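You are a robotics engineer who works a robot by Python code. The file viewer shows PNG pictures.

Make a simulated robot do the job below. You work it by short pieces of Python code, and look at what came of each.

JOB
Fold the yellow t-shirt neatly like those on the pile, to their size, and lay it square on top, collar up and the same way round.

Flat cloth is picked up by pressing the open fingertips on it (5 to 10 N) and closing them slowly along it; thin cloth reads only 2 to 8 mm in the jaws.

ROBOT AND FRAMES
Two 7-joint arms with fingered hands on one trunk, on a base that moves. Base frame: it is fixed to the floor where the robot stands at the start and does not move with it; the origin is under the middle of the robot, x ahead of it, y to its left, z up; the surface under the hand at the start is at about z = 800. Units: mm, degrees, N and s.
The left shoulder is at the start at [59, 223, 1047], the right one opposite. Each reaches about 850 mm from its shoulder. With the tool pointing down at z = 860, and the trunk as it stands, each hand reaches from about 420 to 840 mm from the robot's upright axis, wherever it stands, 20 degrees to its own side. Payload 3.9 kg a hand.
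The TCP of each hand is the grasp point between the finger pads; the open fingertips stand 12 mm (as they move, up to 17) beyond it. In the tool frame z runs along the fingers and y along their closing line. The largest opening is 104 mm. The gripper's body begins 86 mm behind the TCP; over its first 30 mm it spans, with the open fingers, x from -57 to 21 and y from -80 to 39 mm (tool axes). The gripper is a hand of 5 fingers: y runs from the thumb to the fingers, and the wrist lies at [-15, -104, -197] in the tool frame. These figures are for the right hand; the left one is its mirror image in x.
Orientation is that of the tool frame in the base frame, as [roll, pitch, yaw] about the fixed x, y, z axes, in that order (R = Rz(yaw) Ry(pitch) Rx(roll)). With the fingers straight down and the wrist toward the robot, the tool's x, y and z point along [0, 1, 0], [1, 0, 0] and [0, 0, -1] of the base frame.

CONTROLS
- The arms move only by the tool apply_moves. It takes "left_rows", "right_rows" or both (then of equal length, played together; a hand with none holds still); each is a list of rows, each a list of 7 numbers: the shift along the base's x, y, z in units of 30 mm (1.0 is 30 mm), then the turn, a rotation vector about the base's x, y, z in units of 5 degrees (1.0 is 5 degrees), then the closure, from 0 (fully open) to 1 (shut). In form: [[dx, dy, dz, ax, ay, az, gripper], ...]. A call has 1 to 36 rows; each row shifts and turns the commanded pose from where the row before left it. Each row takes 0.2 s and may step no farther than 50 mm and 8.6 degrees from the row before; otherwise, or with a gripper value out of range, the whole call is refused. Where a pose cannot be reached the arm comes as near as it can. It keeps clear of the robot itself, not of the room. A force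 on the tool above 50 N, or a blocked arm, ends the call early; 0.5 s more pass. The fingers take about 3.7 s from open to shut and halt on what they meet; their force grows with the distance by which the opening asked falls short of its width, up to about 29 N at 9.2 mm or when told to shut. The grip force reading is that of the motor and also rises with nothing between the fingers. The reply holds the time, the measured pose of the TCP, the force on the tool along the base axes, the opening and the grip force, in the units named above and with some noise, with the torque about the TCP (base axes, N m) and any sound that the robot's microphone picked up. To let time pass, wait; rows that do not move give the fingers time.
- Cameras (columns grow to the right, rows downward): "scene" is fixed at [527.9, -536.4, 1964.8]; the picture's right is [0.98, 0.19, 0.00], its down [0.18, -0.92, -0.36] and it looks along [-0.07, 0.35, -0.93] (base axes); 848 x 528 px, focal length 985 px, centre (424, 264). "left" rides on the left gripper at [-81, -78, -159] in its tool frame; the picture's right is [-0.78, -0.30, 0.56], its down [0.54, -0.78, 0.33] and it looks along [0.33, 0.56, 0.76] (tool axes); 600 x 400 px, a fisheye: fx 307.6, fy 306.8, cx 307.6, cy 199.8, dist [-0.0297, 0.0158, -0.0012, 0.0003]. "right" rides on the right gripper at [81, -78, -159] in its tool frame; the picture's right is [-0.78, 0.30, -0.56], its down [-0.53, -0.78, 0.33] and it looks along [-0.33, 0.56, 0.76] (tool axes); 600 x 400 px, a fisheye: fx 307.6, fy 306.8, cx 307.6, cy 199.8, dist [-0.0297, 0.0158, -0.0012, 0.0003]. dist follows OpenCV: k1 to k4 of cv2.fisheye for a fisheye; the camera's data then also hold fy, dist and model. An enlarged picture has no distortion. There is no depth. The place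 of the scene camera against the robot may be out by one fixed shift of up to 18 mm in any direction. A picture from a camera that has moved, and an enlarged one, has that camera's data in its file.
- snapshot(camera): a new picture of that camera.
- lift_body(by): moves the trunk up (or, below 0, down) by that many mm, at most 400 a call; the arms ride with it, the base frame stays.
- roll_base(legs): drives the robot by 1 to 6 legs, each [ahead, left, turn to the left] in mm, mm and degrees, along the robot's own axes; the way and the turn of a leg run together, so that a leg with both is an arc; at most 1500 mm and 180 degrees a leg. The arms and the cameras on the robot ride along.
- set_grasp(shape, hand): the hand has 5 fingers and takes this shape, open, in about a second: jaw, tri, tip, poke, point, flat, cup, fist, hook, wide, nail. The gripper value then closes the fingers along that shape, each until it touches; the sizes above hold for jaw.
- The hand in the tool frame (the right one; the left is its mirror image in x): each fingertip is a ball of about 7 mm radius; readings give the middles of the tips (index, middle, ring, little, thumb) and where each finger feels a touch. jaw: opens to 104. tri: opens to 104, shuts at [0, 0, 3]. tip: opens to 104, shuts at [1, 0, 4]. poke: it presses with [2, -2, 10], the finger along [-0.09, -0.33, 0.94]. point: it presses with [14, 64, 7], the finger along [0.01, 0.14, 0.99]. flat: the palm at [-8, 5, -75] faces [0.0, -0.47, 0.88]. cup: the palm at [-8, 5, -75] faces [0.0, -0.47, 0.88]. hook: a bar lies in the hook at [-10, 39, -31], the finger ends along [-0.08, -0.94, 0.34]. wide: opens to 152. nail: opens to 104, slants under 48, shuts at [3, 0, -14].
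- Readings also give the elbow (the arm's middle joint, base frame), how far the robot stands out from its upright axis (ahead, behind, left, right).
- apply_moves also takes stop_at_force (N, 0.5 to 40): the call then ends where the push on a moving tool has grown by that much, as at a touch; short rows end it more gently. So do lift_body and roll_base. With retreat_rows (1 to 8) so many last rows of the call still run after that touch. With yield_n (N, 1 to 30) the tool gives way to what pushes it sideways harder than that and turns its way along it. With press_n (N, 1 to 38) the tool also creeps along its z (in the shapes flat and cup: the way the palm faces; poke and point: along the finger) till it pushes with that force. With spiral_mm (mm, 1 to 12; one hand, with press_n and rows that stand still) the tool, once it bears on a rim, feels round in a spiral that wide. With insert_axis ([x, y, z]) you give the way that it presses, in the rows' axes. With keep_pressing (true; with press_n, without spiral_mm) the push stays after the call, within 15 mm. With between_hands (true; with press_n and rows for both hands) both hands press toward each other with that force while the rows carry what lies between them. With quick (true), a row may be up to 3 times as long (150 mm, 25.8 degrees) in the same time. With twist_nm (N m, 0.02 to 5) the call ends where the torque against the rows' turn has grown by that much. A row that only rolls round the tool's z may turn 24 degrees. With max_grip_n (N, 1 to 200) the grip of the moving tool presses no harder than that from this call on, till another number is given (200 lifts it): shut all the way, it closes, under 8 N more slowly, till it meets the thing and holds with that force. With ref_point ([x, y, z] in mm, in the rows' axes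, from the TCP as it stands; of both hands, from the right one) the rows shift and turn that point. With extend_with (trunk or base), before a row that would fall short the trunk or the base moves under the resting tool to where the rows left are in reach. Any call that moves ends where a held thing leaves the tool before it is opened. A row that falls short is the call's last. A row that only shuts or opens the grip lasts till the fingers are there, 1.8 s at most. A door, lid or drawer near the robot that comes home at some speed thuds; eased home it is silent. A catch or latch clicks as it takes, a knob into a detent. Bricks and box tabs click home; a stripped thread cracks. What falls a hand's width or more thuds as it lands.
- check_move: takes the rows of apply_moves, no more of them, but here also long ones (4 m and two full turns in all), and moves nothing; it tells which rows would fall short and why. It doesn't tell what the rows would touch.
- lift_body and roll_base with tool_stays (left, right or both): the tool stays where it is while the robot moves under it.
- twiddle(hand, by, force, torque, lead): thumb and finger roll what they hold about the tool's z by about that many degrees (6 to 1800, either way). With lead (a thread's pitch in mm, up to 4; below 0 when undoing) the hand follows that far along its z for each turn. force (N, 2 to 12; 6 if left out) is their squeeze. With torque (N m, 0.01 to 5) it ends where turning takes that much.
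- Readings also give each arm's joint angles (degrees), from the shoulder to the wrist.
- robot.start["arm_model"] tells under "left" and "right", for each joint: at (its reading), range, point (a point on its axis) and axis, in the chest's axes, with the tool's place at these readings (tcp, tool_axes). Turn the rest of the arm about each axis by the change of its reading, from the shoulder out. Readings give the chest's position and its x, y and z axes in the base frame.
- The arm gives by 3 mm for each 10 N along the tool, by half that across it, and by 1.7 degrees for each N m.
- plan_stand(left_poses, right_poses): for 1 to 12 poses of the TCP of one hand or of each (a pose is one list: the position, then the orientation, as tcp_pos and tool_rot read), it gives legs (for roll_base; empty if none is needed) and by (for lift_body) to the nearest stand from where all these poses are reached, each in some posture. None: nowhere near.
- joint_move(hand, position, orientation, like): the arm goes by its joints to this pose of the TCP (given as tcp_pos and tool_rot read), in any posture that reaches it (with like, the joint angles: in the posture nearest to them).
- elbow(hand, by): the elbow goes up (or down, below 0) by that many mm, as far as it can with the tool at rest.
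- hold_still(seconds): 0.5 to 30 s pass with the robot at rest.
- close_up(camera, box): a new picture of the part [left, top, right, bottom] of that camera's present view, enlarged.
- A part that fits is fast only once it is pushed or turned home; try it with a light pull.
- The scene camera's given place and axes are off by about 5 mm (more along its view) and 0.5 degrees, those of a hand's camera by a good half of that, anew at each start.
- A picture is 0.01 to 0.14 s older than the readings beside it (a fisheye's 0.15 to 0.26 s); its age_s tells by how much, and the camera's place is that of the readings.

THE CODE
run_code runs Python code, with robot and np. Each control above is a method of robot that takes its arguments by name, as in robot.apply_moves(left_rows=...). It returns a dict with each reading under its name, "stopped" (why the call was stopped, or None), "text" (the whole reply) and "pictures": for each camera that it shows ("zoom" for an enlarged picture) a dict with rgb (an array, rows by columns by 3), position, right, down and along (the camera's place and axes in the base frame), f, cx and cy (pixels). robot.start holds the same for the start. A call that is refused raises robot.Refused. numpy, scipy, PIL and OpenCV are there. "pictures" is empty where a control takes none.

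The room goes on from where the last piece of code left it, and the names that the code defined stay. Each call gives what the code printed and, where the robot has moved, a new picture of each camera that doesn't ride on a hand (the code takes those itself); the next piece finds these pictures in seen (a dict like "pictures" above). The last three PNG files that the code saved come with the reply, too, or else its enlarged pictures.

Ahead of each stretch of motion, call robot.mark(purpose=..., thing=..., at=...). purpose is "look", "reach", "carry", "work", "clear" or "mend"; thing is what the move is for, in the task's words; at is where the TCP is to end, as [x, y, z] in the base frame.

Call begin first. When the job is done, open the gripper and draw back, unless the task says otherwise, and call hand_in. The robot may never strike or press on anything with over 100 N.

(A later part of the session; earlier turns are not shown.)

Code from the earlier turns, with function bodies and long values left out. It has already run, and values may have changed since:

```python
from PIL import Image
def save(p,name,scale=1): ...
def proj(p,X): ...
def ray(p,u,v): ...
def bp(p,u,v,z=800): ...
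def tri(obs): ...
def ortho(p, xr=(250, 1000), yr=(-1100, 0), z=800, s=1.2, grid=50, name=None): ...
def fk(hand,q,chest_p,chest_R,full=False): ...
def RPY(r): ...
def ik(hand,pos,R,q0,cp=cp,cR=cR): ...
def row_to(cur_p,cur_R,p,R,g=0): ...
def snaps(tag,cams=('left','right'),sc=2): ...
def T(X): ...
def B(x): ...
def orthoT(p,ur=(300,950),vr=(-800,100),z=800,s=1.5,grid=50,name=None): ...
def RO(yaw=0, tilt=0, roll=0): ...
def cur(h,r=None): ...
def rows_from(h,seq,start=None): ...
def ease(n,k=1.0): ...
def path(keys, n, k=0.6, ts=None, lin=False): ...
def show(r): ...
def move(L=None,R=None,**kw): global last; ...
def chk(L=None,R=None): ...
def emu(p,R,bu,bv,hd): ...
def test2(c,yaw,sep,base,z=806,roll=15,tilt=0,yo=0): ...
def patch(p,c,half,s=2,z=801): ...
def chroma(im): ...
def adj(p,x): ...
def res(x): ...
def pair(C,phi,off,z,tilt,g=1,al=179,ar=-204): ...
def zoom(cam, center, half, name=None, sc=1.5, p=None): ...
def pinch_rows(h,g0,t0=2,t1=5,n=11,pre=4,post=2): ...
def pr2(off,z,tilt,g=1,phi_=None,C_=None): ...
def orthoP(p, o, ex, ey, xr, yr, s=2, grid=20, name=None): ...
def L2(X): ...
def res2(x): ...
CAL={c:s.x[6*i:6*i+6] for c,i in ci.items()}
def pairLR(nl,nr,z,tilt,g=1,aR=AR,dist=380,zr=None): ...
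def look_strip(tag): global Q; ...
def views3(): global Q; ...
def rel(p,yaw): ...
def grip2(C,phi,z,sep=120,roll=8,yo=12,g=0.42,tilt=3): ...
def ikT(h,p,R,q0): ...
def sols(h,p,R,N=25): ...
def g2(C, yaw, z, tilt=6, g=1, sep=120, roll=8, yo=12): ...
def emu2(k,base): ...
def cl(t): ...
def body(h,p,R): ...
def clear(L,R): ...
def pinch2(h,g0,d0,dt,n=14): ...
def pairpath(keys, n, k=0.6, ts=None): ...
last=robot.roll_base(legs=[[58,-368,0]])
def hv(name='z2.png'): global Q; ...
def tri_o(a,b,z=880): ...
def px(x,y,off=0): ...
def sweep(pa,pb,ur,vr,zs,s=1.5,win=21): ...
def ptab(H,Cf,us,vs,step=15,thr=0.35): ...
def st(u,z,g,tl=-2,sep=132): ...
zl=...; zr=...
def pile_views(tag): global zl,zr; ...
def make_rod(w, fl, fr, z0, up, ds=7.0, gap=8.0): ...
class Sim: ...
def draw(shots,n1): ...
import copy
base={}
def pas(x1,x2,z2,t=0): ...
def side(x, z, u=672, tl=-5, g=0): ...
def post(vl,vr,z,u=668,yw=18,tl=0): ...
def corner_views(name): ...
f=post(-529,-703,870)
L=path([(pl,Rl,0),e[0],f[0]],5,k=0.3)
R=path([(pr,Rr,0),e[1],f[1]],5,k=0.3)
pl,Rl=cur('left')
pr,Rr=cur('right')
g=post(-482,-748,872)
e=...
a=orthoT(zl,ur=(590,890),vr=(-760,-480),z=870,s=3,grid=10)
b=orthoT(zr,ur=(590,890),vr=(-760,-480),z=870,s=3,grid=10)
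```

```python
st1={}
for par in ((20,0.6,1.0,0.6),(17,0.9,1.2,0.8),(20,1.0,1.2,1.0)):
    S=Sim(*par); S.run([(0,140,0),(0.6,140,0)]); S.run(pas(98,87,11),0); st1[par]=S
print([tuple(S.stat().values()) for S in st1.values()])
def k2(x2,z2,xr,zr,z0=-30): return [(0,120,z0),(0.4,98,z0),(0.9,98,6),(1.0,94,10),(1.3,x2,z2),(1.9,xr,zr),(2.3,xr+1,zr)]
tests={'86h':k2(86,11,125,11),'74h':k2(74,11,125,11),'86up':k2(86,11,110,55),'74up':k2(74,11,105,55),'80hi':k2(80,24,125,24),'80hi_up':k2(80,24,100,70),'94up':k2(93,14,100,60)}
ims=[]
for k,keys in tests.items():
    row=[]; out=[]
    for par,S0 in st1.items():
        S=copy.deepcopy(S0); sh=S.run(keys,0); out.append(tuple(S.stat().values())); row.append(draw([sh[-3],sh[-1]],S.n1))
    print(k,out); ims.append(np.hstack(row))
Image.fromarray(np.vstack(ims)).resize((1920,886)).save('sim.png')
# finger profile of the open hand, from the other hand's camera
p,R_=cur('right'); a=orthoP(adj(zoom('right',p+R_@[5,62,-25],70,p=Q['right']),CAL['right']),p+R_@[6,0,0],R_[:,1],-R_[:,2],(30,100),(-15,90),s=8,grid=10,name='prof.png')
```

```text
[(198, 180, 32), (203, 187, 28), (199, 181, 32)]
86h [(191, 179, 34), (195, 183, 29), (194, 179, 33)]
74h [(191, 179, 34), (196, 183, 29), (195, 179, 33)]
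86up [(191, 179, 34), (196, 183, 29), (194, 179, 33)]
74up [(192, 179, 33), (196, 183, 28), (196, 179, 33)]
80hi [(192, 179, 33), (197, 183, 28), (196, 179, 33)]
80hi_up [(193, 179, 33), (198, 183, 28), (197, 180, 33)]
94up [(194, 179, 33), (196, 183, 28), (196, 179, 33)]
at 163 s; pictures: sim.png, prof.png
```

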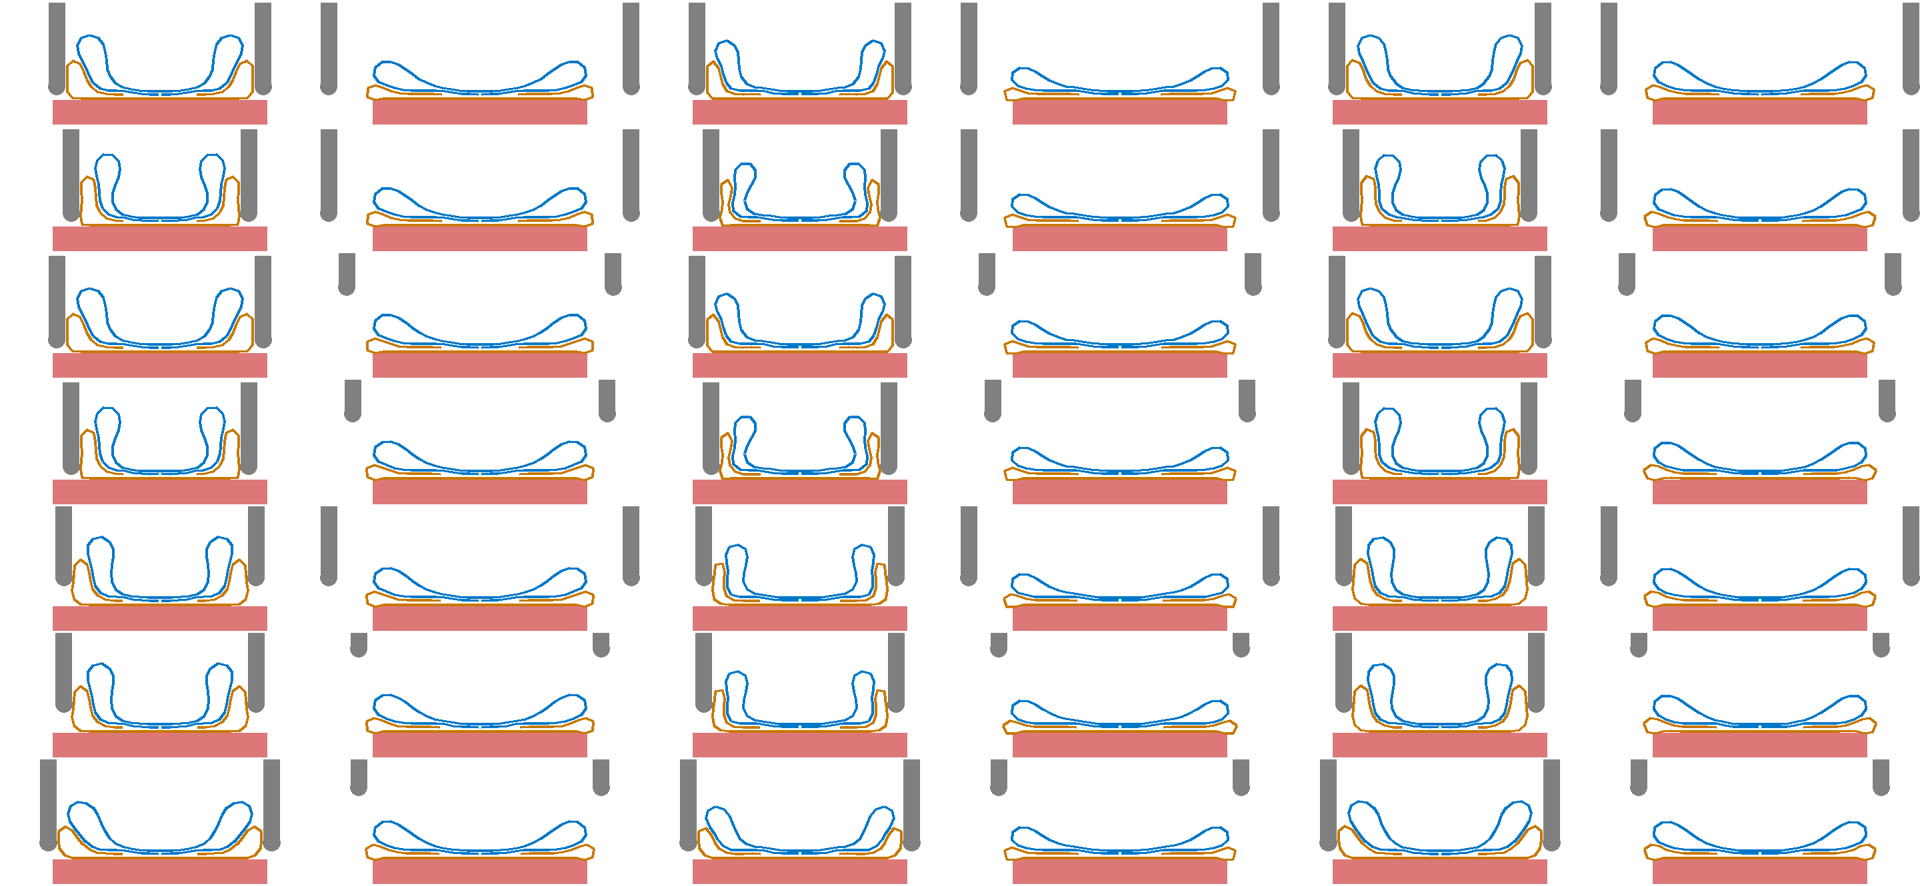

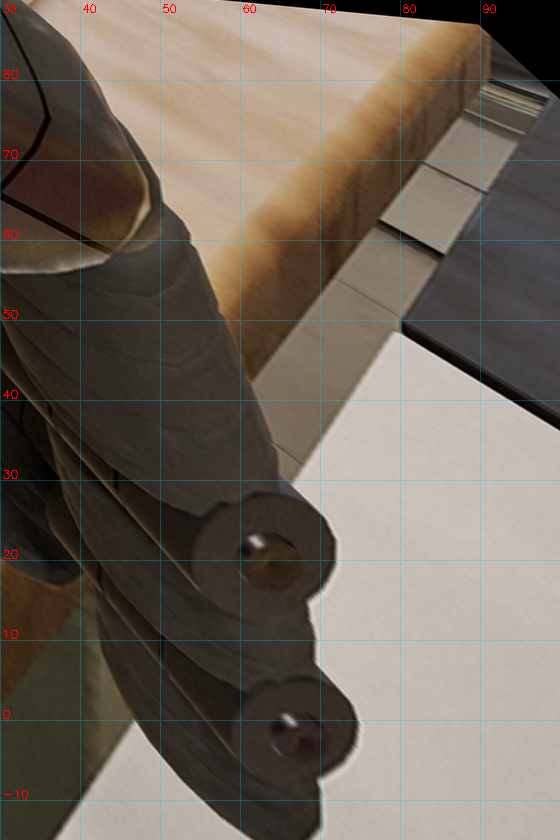

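```python
pl,Rl=cur('left'); pr,Rr=cur('right'); u2=706
b=post(-490,-740,828,u=u2); c_=post(-515,-714,821,u=u2); d=post(-515,-714,860,u=u2); e=post(-518,-712,868,u=u2); f=post(-532,-700,873,u=u2); g=post(-482,-748,875,u=u2)
robot.mark(purpose="work",thing="yellow t-shirt",at=B(f[0][0]).tolist())
S_=[]
for i,(p_,R_) in enumerate(((pl,Rl),(pr,Rr))):
    S_.append((path([(p_,R_,0),b[i]],6,k=0.4), path([b[i],c_[i]],5,k=0.3)+path([c_[i],d[i],e[i],f[i]],11,k=0.3)))
c=cl(chk(S_[0][0]+S_[0][1],S_[1][0]+S_[1][1])); print(c)
if 'every' in c:
    move(S_[0][0],S_[1][0]); move(S_[0][1],S_[1][1],stop_at_force=5)
    if last['stopped'] is None:
        pl,Rl=cur('left'); pr,Rr=cur('right')
        g=post(-482,-748,875,u=690); h_=post(-478,-752,882,u=668)
        robot.mark(purpose="clear",thing="yellow t-shirt",at=B(h_[0][0]).tolist())
        g1=post(-500,-732,875,u=u2)
        move(path([(pl,Rl,0),g1[0],g[0],h_[0]],10,k=0.5),path([(pr,Rr,0),g1[1],g[1],h_[1]],10,k=0.5))
    pile_views('3')
    a=orthoT(zl,ur=(590,890),vr=(-760,-480),z=870,s=3,grid=10); b=orthoT(zr,ur=(590,890),vr=(-760,-480),z=870,s=3,grid=10)
    Image.fromarray(np.hstack([a[:,:420],b[:,420:]])).resize((1260,1350),Image.LANCZOS).save('h10.png')
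```

```text
every row is in reach
t 165.6 stopped None
left T [ 651.5 -465.6  831.3] rot [-179.7, -0.2, 63.4] F [ 0.3  0.1 -0.3] M [-0.03  0.02 -0.02] w 97.7 gf 0.1
   tips [[-6.2, 59.5, 3.5], [11.0, 58.9, 3.8], [26.9, 60.2, 0.1], [42.8, 56.6, -18.8], [0.3, -60.2, 1.2]] q [130.5, 45.1, -101.6, 107.9, 78.2, -63.3, 49.6]
right T [ 651.6 -763.2  831. ] rot [-179.9, 0.1, 100.0] F [0.1 0.2 0.2] M [-0.03  0.02 -0.02] w 93.2 gf 0.2
   tips [[5.8, 59.3, 2.4], [-11.5, 58.5, 4.5], [-27.5, 59.6, 0.1], [-43.1, 55.7, -19.1], [-0.3, -59.4, 0.4]] q [127.8, 48.2, -98.3, 108.0, 77.7, -64.6, 46.4]
  > left joints allow a turn about the tool's z of: [160.0, -160.0]
  > right joints allow a turn about the tool's z of: [160.0, -160.0]
t 170.1 stopped None
left T [ 651.4 -509.2  875.7] rot [179.7, -0.1, 64.1] F [ 0.4  0.3 -0.4] M [-0.04  0.02 -0.02] w 99.9 gf 0.1
   tips [[-6.2, 59.5, 3.5], [11.0, 58.9, 3.8], [26.9, 60.2, 0.1], [42.8, 56.6, -18.8], [0.3, -60.2, 1.2]] q [134.5, 37.8, -99.3, 104.2, 81.9, -67.2, 53.0]
right T [ 651.  -723.6  876.4] rot [-179.8, -0.4, 99.9] F [ 0.3  0.6 -0.2] M [-0.07  0.01 -0.04] w 95.5 gf 0.1
   tips [[5.9, 57.0, 3.1], [-11.5, 58.5, 4.5], [-27.5, 59.6, 0.1], [-43.1, 55.7, -19.1], [-0.3, -59.4, 0.4]] q [131.6, 41.5, -95.5, 104.3, 82.1, -69.0, 48.6]
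  > left joints allow a turn about the tool's z of: [130.0, -140.0]
  > right joints allow a turn about the tool's z of: [150.0, -130.0]
t 172.8 stopped None
left T [ 614.  -454.1  885.6] rot [-179.9, 0.2, 64.0] F [ 0.4  0.4 -0.4] M [-0.07  0.03 -0.04] w 99.9 gf 0.0
   tips [[-6.2, 59.5, 3.5], [11.0, 58.9, 3.8], [26.9, 60.2, 0.1], [42.8, 56.6, -18.8], [0.3, -60.2, 1.2]] q [137.1, 49.1, -98.5, 112.9, 84.7, -69.3, 49.6]
right T [ 614.1 -775.9  885.6] rot [179.7, 0.1, 100.0] F [ 0.2  0.7 -0.2] M [-0.08  0.02 -0.05] w 95.5 gf 0.0
   tips [[5.9, 57.0, 3.1], [-11.5, 58.5, 4.5], [-27.5, 59.6, 0.1], [-43.1, 55.7, -19.1], [-0.3, -59.4, 0.4]] q [134.2, 52.5, -95.0, 113.0, 84.1, -70.7, 45.6]
  > left joints allow a turn about the tool's z of: [180.0, -160.0]
  > right joints allow a turn about the tool's z of: [160.0, -180.0]
at 176 s; pictures: scene, pl_3.png, pr_3.png, h10.png
```

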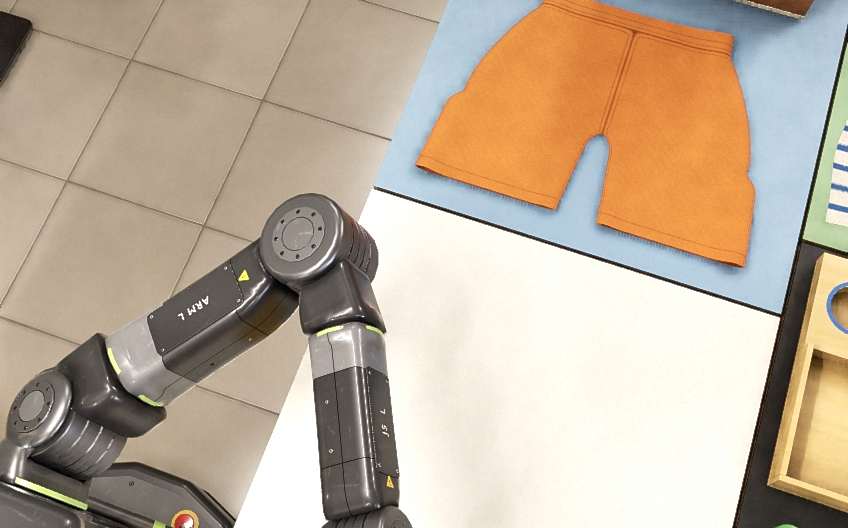

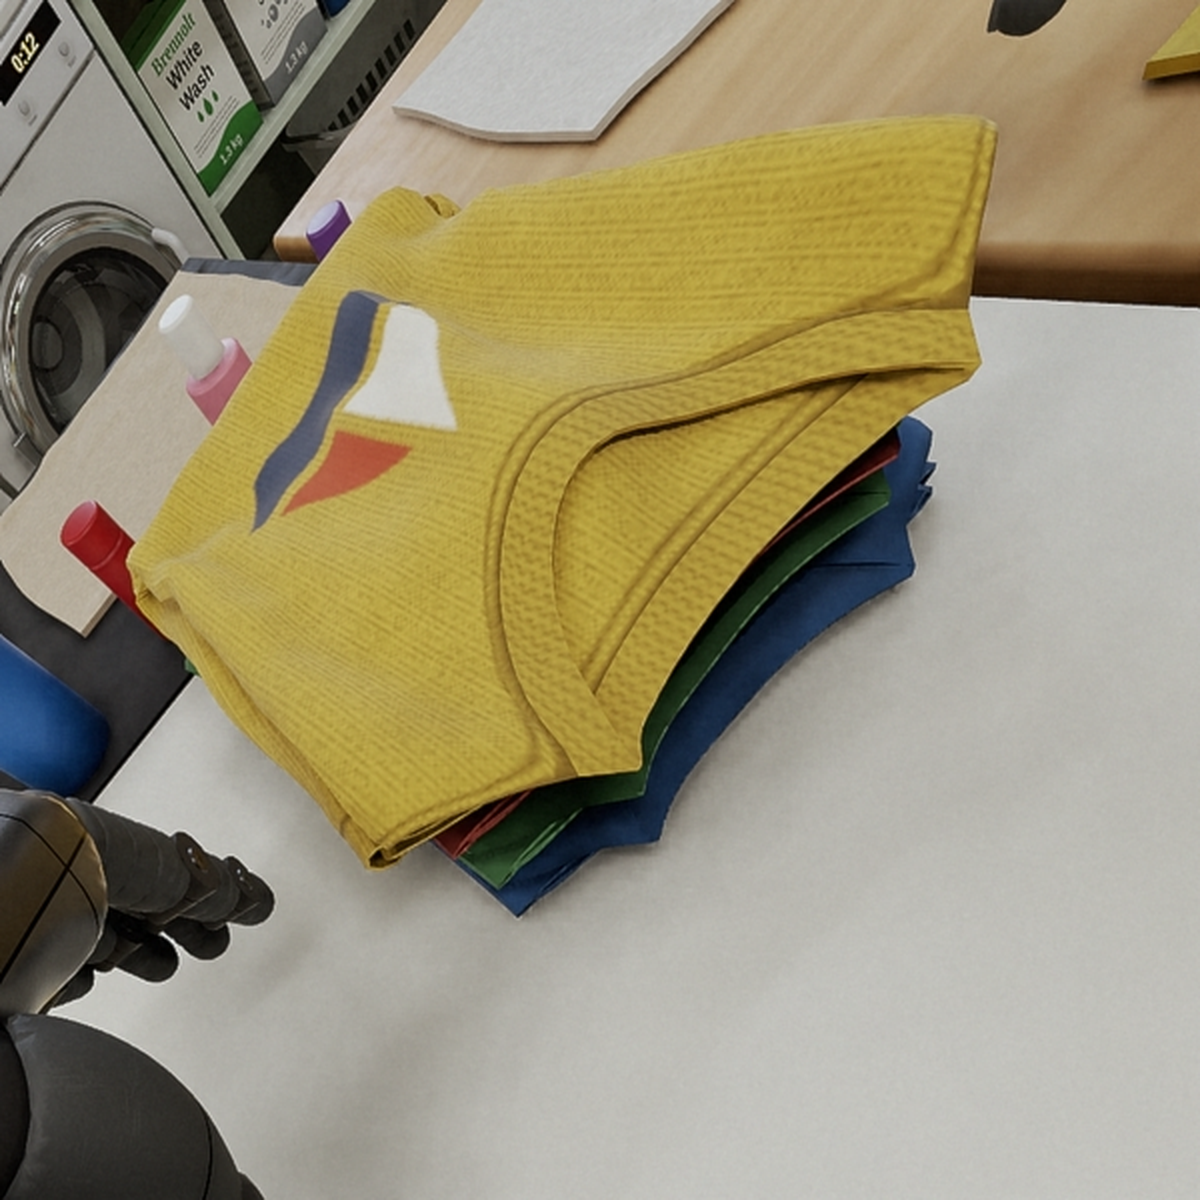

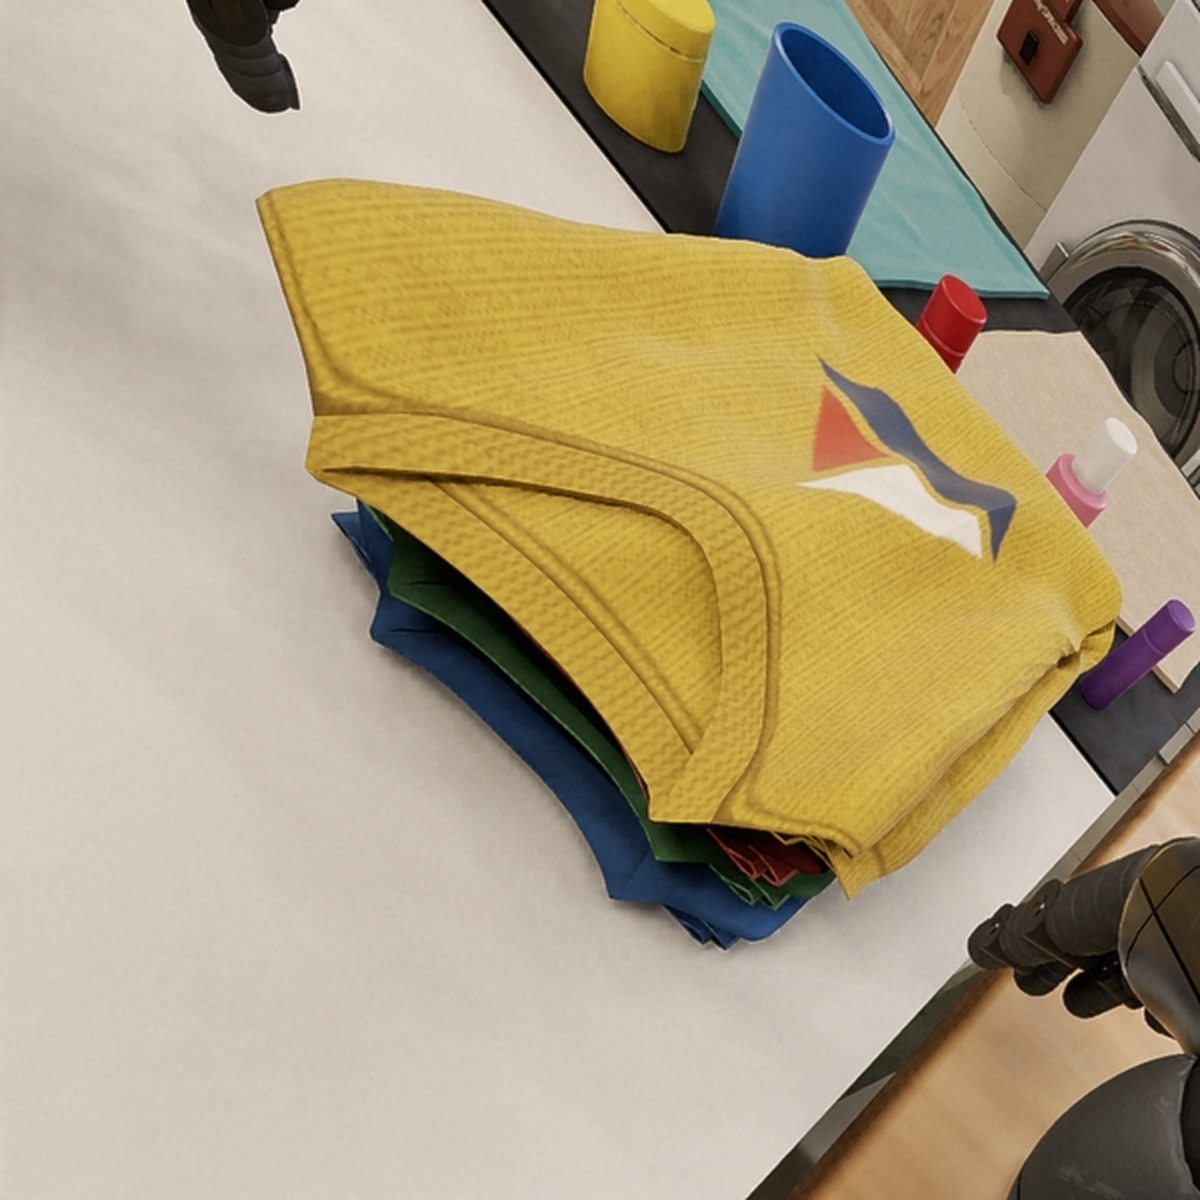

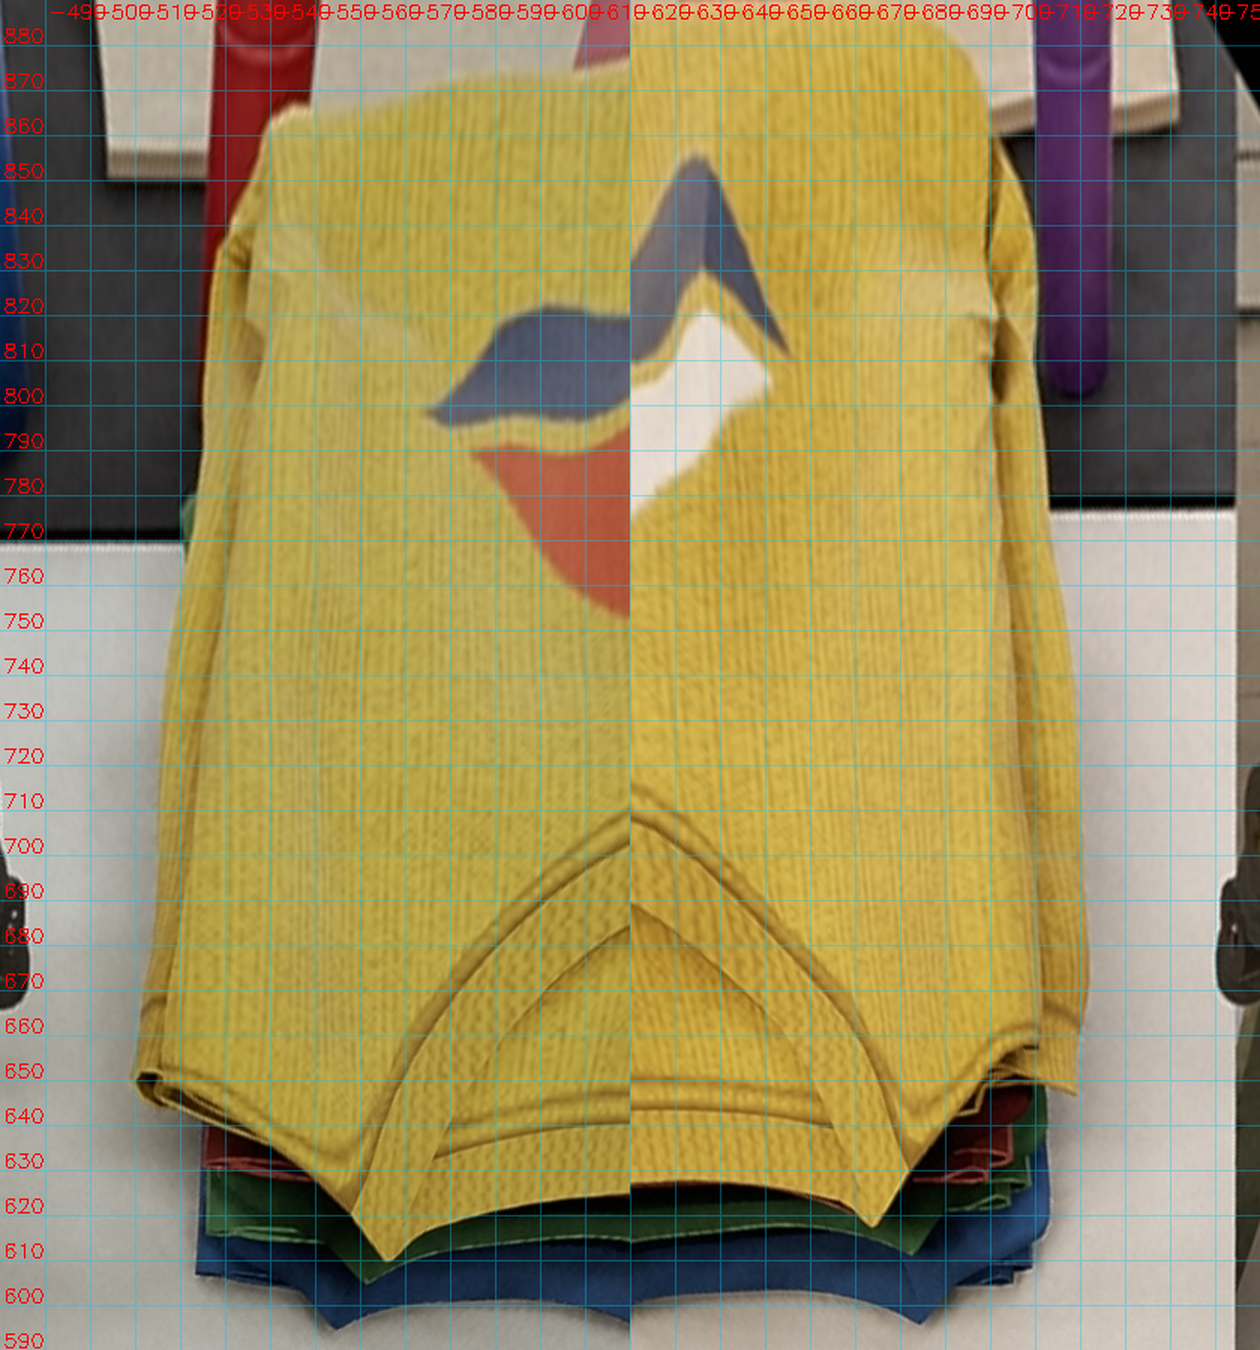

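```python
def dragtest(S0,delta,both):
    S=copy.deepcopy(S0); shots=[]
    shots+=S.run([(0,125,17),(0.6,85,16),(0.75,85,13)],-8)[-1:]
    a=S.x[:S.n1]; n=S.n1; idx=[]
    for sg in (1,-1):
        flap=np.arange(n-10,n) if sg>0 else np.arange(0,10); bod=np.arange(10,n-10)
        idx.append((flap[np.abs(a[flap,0]-sg*85).argmin()],sg))
        if both: idx.append((bod[np.abs(a[bod,0]-sg*85).argmin()],sg))
    x0=S.x.copy(); Tn=int(0.7/S.dt); dirv=np.array([np.sin(np.radians(-8)),1])*70; mir=np.array([-1,1])
    for it in range(Tn):
        d=delta*it/Tn; p=np.array([85-d,13.]); vv=np.array([-delta/0.7,0]); fg=[(p,p+dirv),(p*mir,(p+dirv)*mir)]
        S.step(fg,[vv,vv*mir],it)
        for i,sg in idx: S.x[i]=x0[i]-[sg*d,0]; S.v[i]=vv*[sg,1]
    shots.append((S.x.copy(),fg)); shots+=S.run([(0,140,0),(0.8,140,0)])
    return S,shots
ims=[]
for delta in (22,32):
  for both in (False,True):
    row=[];out=[]
    for par,S0 in list(base.items()):
        S,sh=dragtest(S0,delta,both); out.append(tuple(S.stat().values())); row.append(draw(sh[1:],S.n1))
    print(delta,both,out); ims.append(np.hstack(row))
Image.fromarray(np.vstack(ims)).resize((1920,506)).save('sim.png')
a=zoom('left',[655,-535,865],60,p=Q['left']); b=zoom('right',[655,-695,865],60,p=Q['right'])
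Image.fromarray(np.hstack([a['rgb'],b['rgb']])).resize((1800,900),Image.LANCZOS).save('c6.png')
```

```text
22 False [(197, 180, 32), (201, 174, 39), (196, 183, 28)]
22 True [(204, 184, 24), (266, 181, 29), (205, 184, 27)]
32 False [(186, 178, 36), (188, 171, 43), (186, 183, 29)]
32 True [(219, 183, 27), (224, 180, 36), (206, 184, 26)]
at 178 s; pictures: sim.png, c6.png
```

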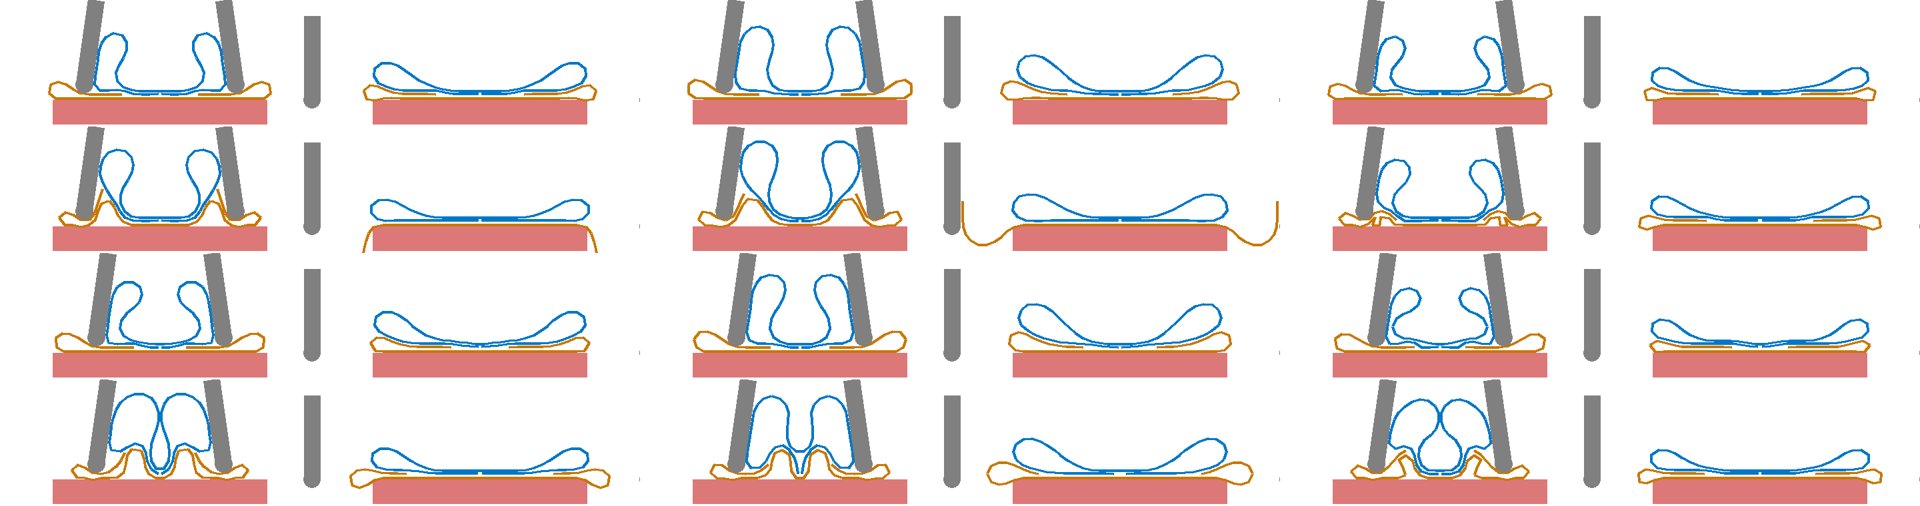

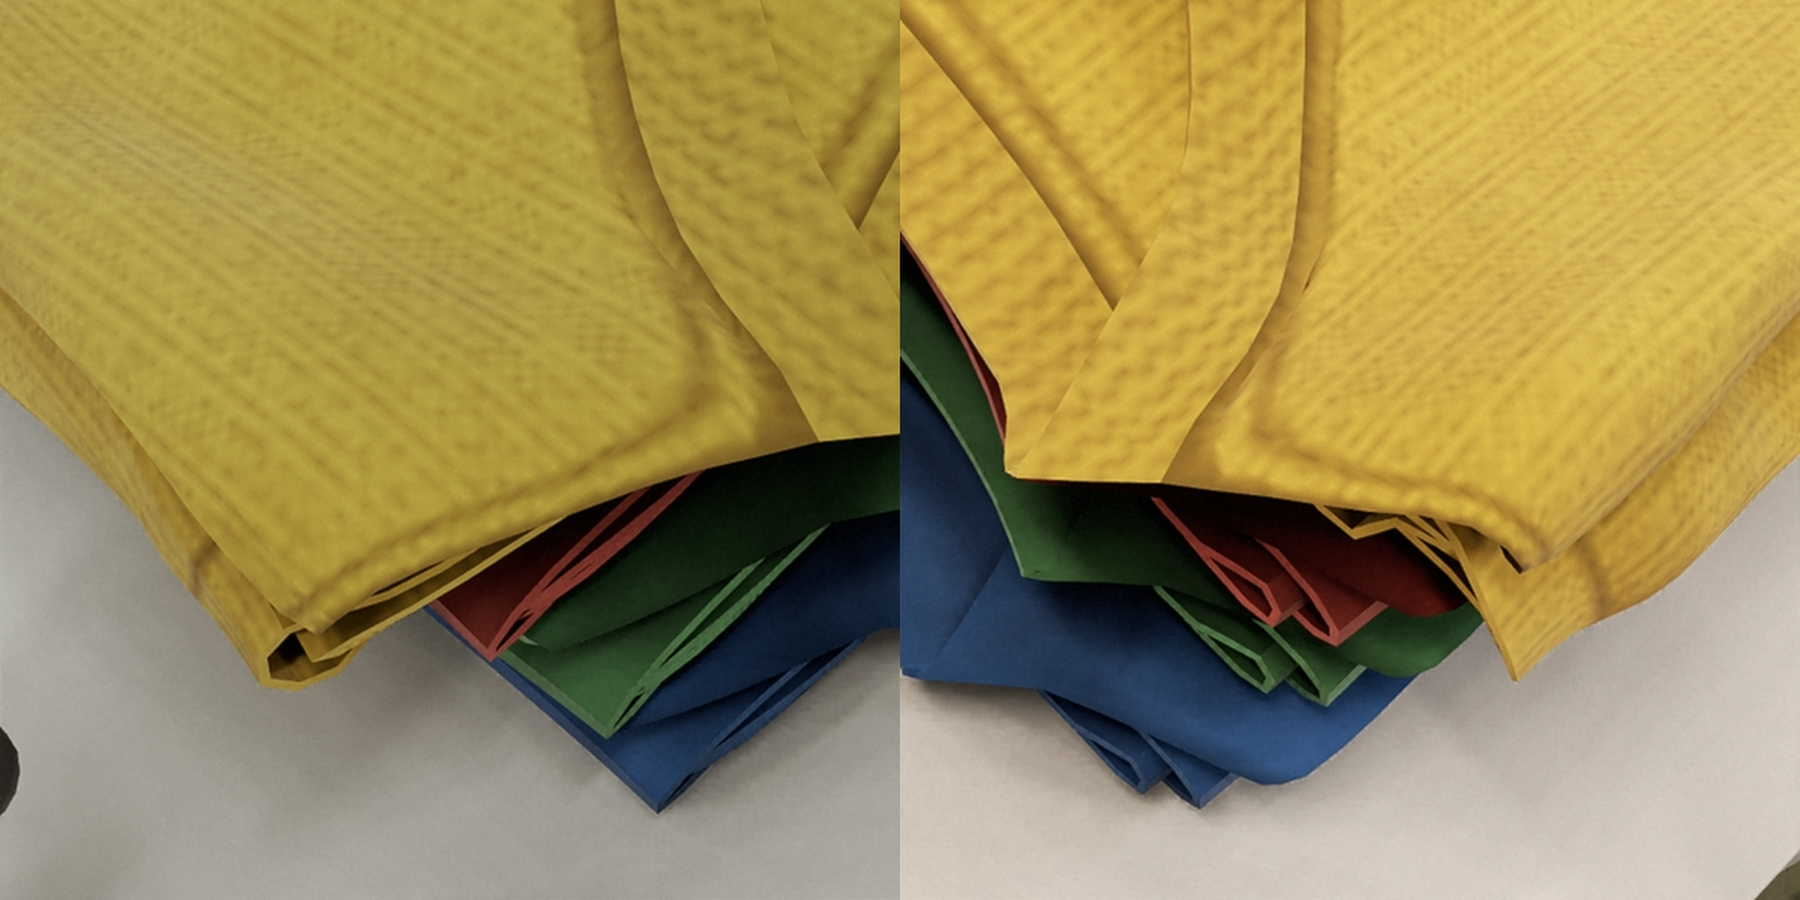

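```python
pile_views('z1')
```

```text
at 183 s; pictures: pl_z1.png, pr_z1.png
```

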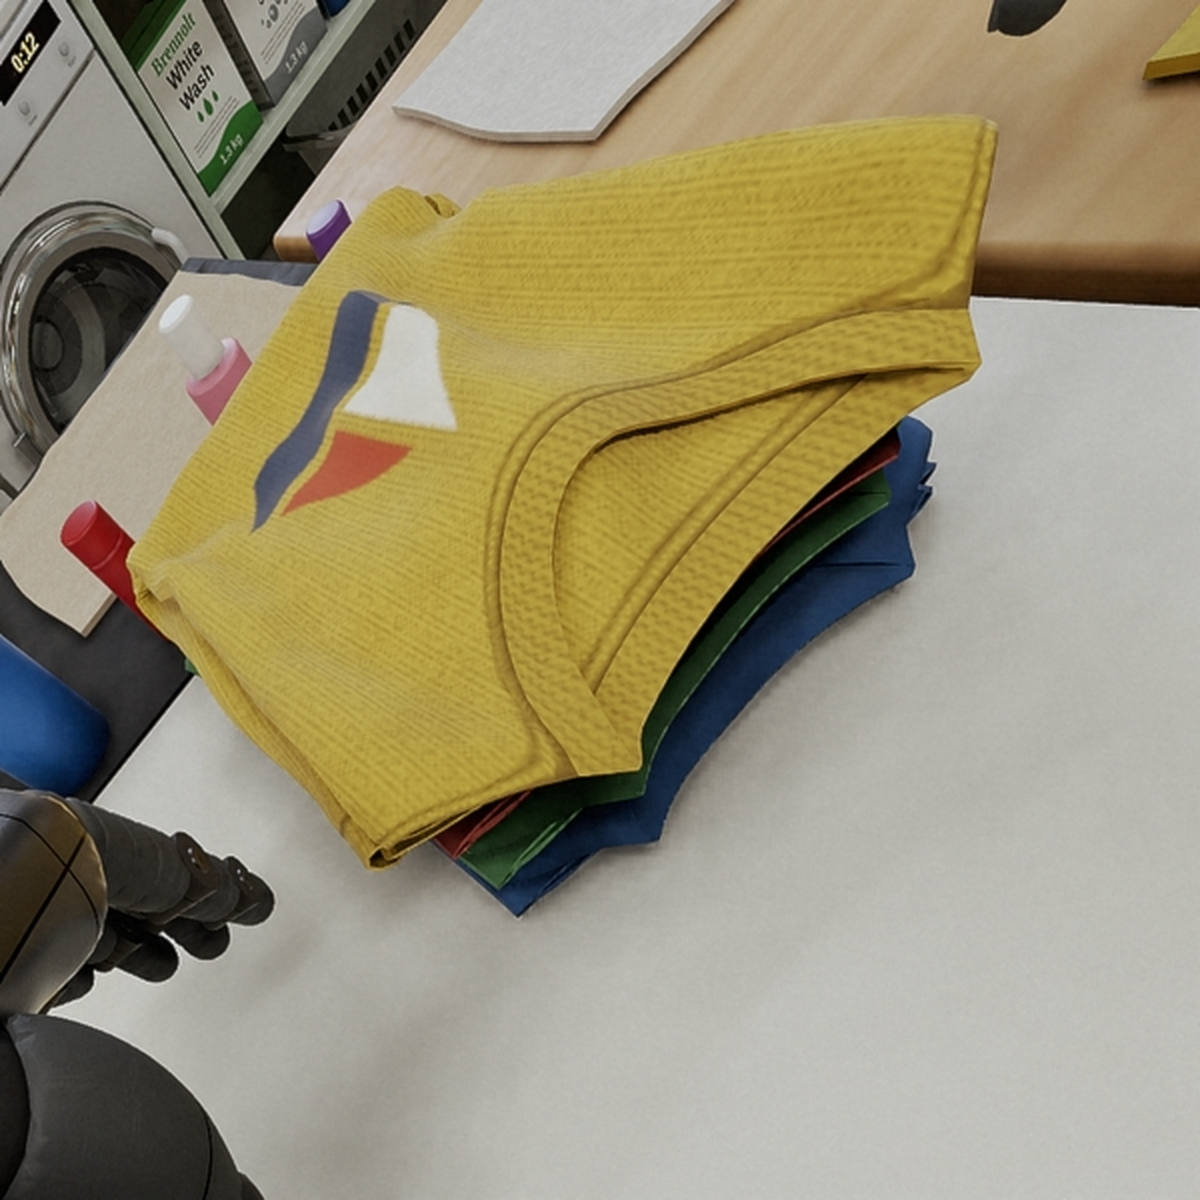

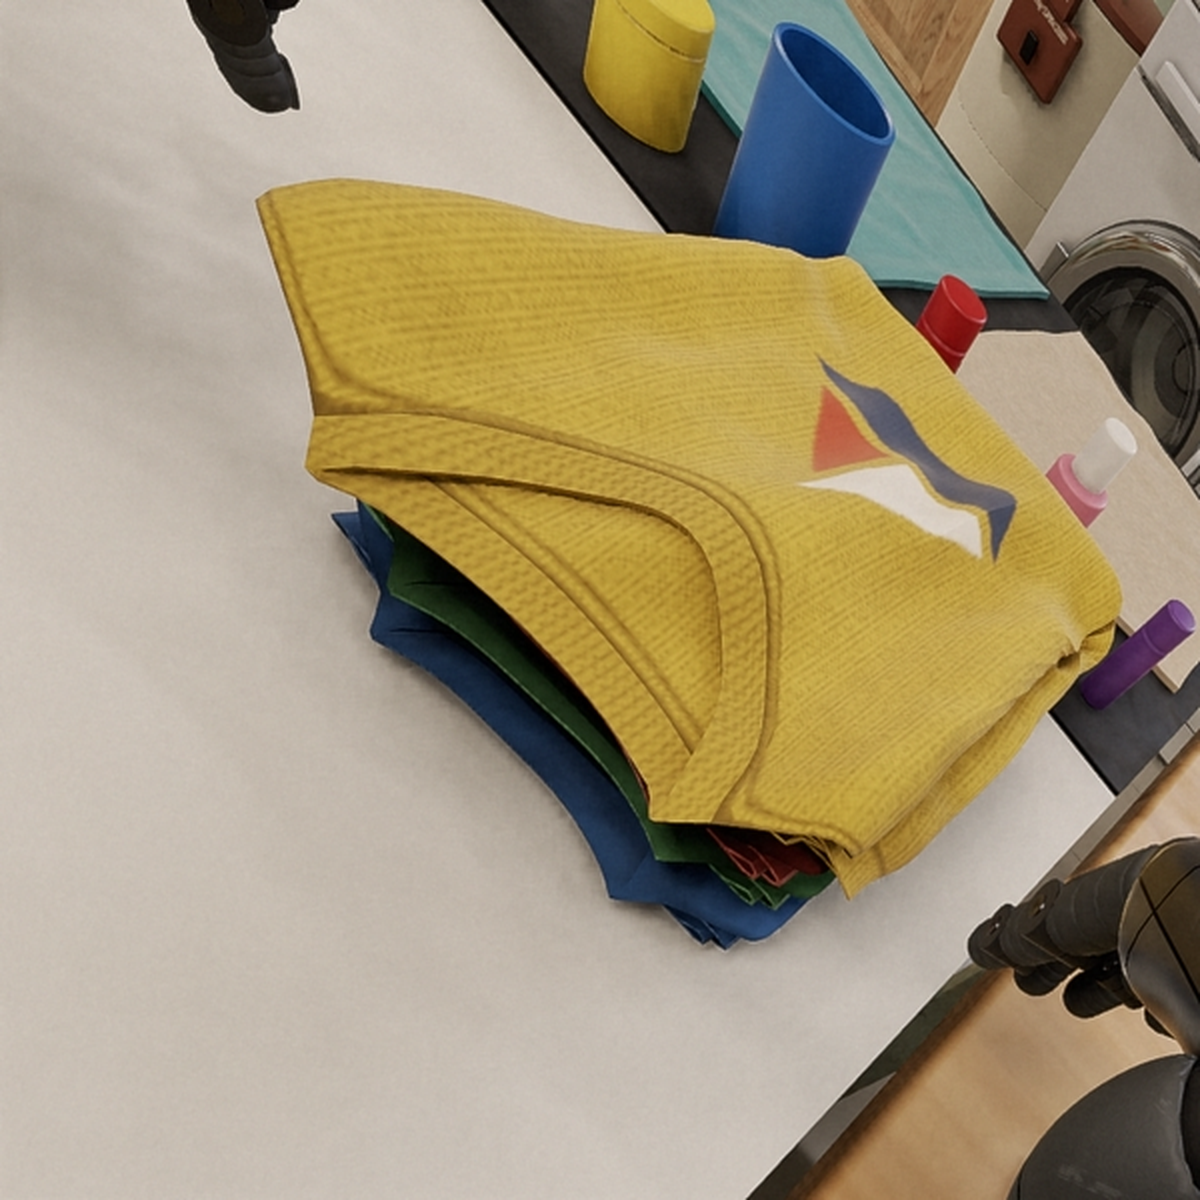

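```python
import linecache
ks=[k for k in linecache.cache if not k.startswith('/usr') and 'site-packages' not in k]
print(ks[-70:])
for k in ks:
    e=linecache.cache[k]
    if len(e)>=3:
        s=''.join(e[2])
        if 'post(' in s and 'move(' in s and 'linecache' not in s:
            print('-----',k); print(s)
corner_views('cv.png')
```

```text
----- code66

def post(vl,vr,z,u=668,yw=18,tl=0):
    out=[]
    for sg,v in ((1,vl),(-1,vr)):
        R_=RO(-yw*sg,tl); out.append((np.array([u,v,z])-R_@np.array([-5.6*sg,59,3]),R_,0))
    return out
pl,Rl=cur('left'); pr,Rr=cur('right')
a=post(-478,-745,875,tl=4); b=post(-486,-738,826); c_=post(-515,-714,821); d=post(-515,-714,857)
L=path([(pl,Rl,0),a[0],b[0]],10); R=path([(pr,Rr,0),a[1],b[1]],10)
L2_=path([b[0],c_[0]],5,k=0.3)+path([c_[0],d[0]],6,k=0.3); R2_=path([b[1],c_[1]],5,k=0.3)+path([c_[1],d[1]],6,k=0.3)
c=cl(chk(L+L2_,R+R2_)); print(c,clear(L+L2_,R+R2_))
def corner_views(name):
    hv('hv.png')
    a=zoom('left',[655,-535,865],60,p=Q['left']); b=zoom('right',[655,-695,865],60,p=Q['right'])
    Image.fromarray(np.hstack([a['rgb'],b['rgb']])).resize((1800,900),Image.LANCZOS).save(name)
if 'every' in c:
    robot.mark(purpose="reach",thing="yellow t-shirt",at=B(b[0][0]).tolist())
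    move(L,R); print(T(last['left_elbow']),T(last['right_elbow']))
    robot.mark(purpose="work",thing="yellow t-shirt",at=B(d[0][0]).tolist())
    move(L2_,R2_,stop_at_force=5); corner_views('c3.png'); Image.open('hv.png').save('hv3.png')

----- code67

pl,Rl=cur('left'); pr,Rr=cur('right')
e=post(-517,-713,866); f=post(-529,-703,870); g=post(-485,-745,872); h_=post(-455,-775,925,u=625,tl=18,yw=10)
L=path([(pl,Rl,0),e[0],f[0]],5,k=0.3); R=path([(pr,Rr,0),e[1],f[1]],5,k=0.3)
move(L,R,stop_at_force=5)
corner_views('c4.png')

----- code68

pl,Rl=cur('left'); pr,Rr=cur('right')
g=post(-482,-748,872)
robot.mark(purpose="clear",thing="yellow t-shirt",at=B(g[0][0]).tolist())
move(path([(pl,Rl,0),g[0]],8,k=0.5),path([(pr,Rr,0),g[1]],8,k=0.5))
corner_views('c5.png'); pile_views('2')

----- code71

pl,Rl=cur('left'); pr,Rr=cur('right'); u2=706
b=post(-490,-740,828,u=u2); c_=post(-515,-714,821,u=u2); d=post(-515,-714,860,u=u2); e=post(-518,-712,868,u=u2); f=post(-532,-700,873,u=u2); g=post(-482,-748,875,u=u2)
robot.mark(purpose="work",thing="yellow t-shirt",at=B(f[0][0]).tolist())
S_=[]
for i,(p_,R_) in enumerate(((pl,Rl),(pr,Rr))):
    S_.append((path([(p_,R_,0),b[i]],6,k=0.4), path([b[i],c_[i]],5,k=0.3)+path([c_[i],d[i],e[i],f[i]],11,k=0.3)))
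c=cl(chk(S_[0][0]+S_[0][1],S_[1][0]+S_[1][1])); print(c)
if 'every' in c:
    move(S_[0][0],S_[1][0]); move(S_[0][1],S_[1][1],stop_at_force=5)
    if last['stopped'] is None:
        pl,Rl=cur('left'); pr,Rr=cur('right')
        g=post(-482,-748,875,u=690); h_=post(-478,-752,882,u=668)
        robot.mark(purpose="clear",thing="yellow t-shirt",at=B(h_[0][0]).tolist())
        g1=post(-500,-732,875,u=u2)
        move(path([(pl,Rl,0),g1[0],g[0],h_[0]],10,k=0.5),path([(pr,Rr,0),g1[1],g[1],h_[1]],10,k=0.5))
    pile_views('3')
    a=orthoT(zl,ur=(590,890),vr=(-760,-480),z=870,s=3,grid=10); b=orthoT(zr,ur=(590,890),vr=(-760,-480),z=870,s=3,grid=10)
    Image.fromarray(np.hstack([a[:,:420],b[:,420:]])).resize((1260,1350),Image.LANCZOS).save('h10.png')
at 187 s; pictures: cv.png
```

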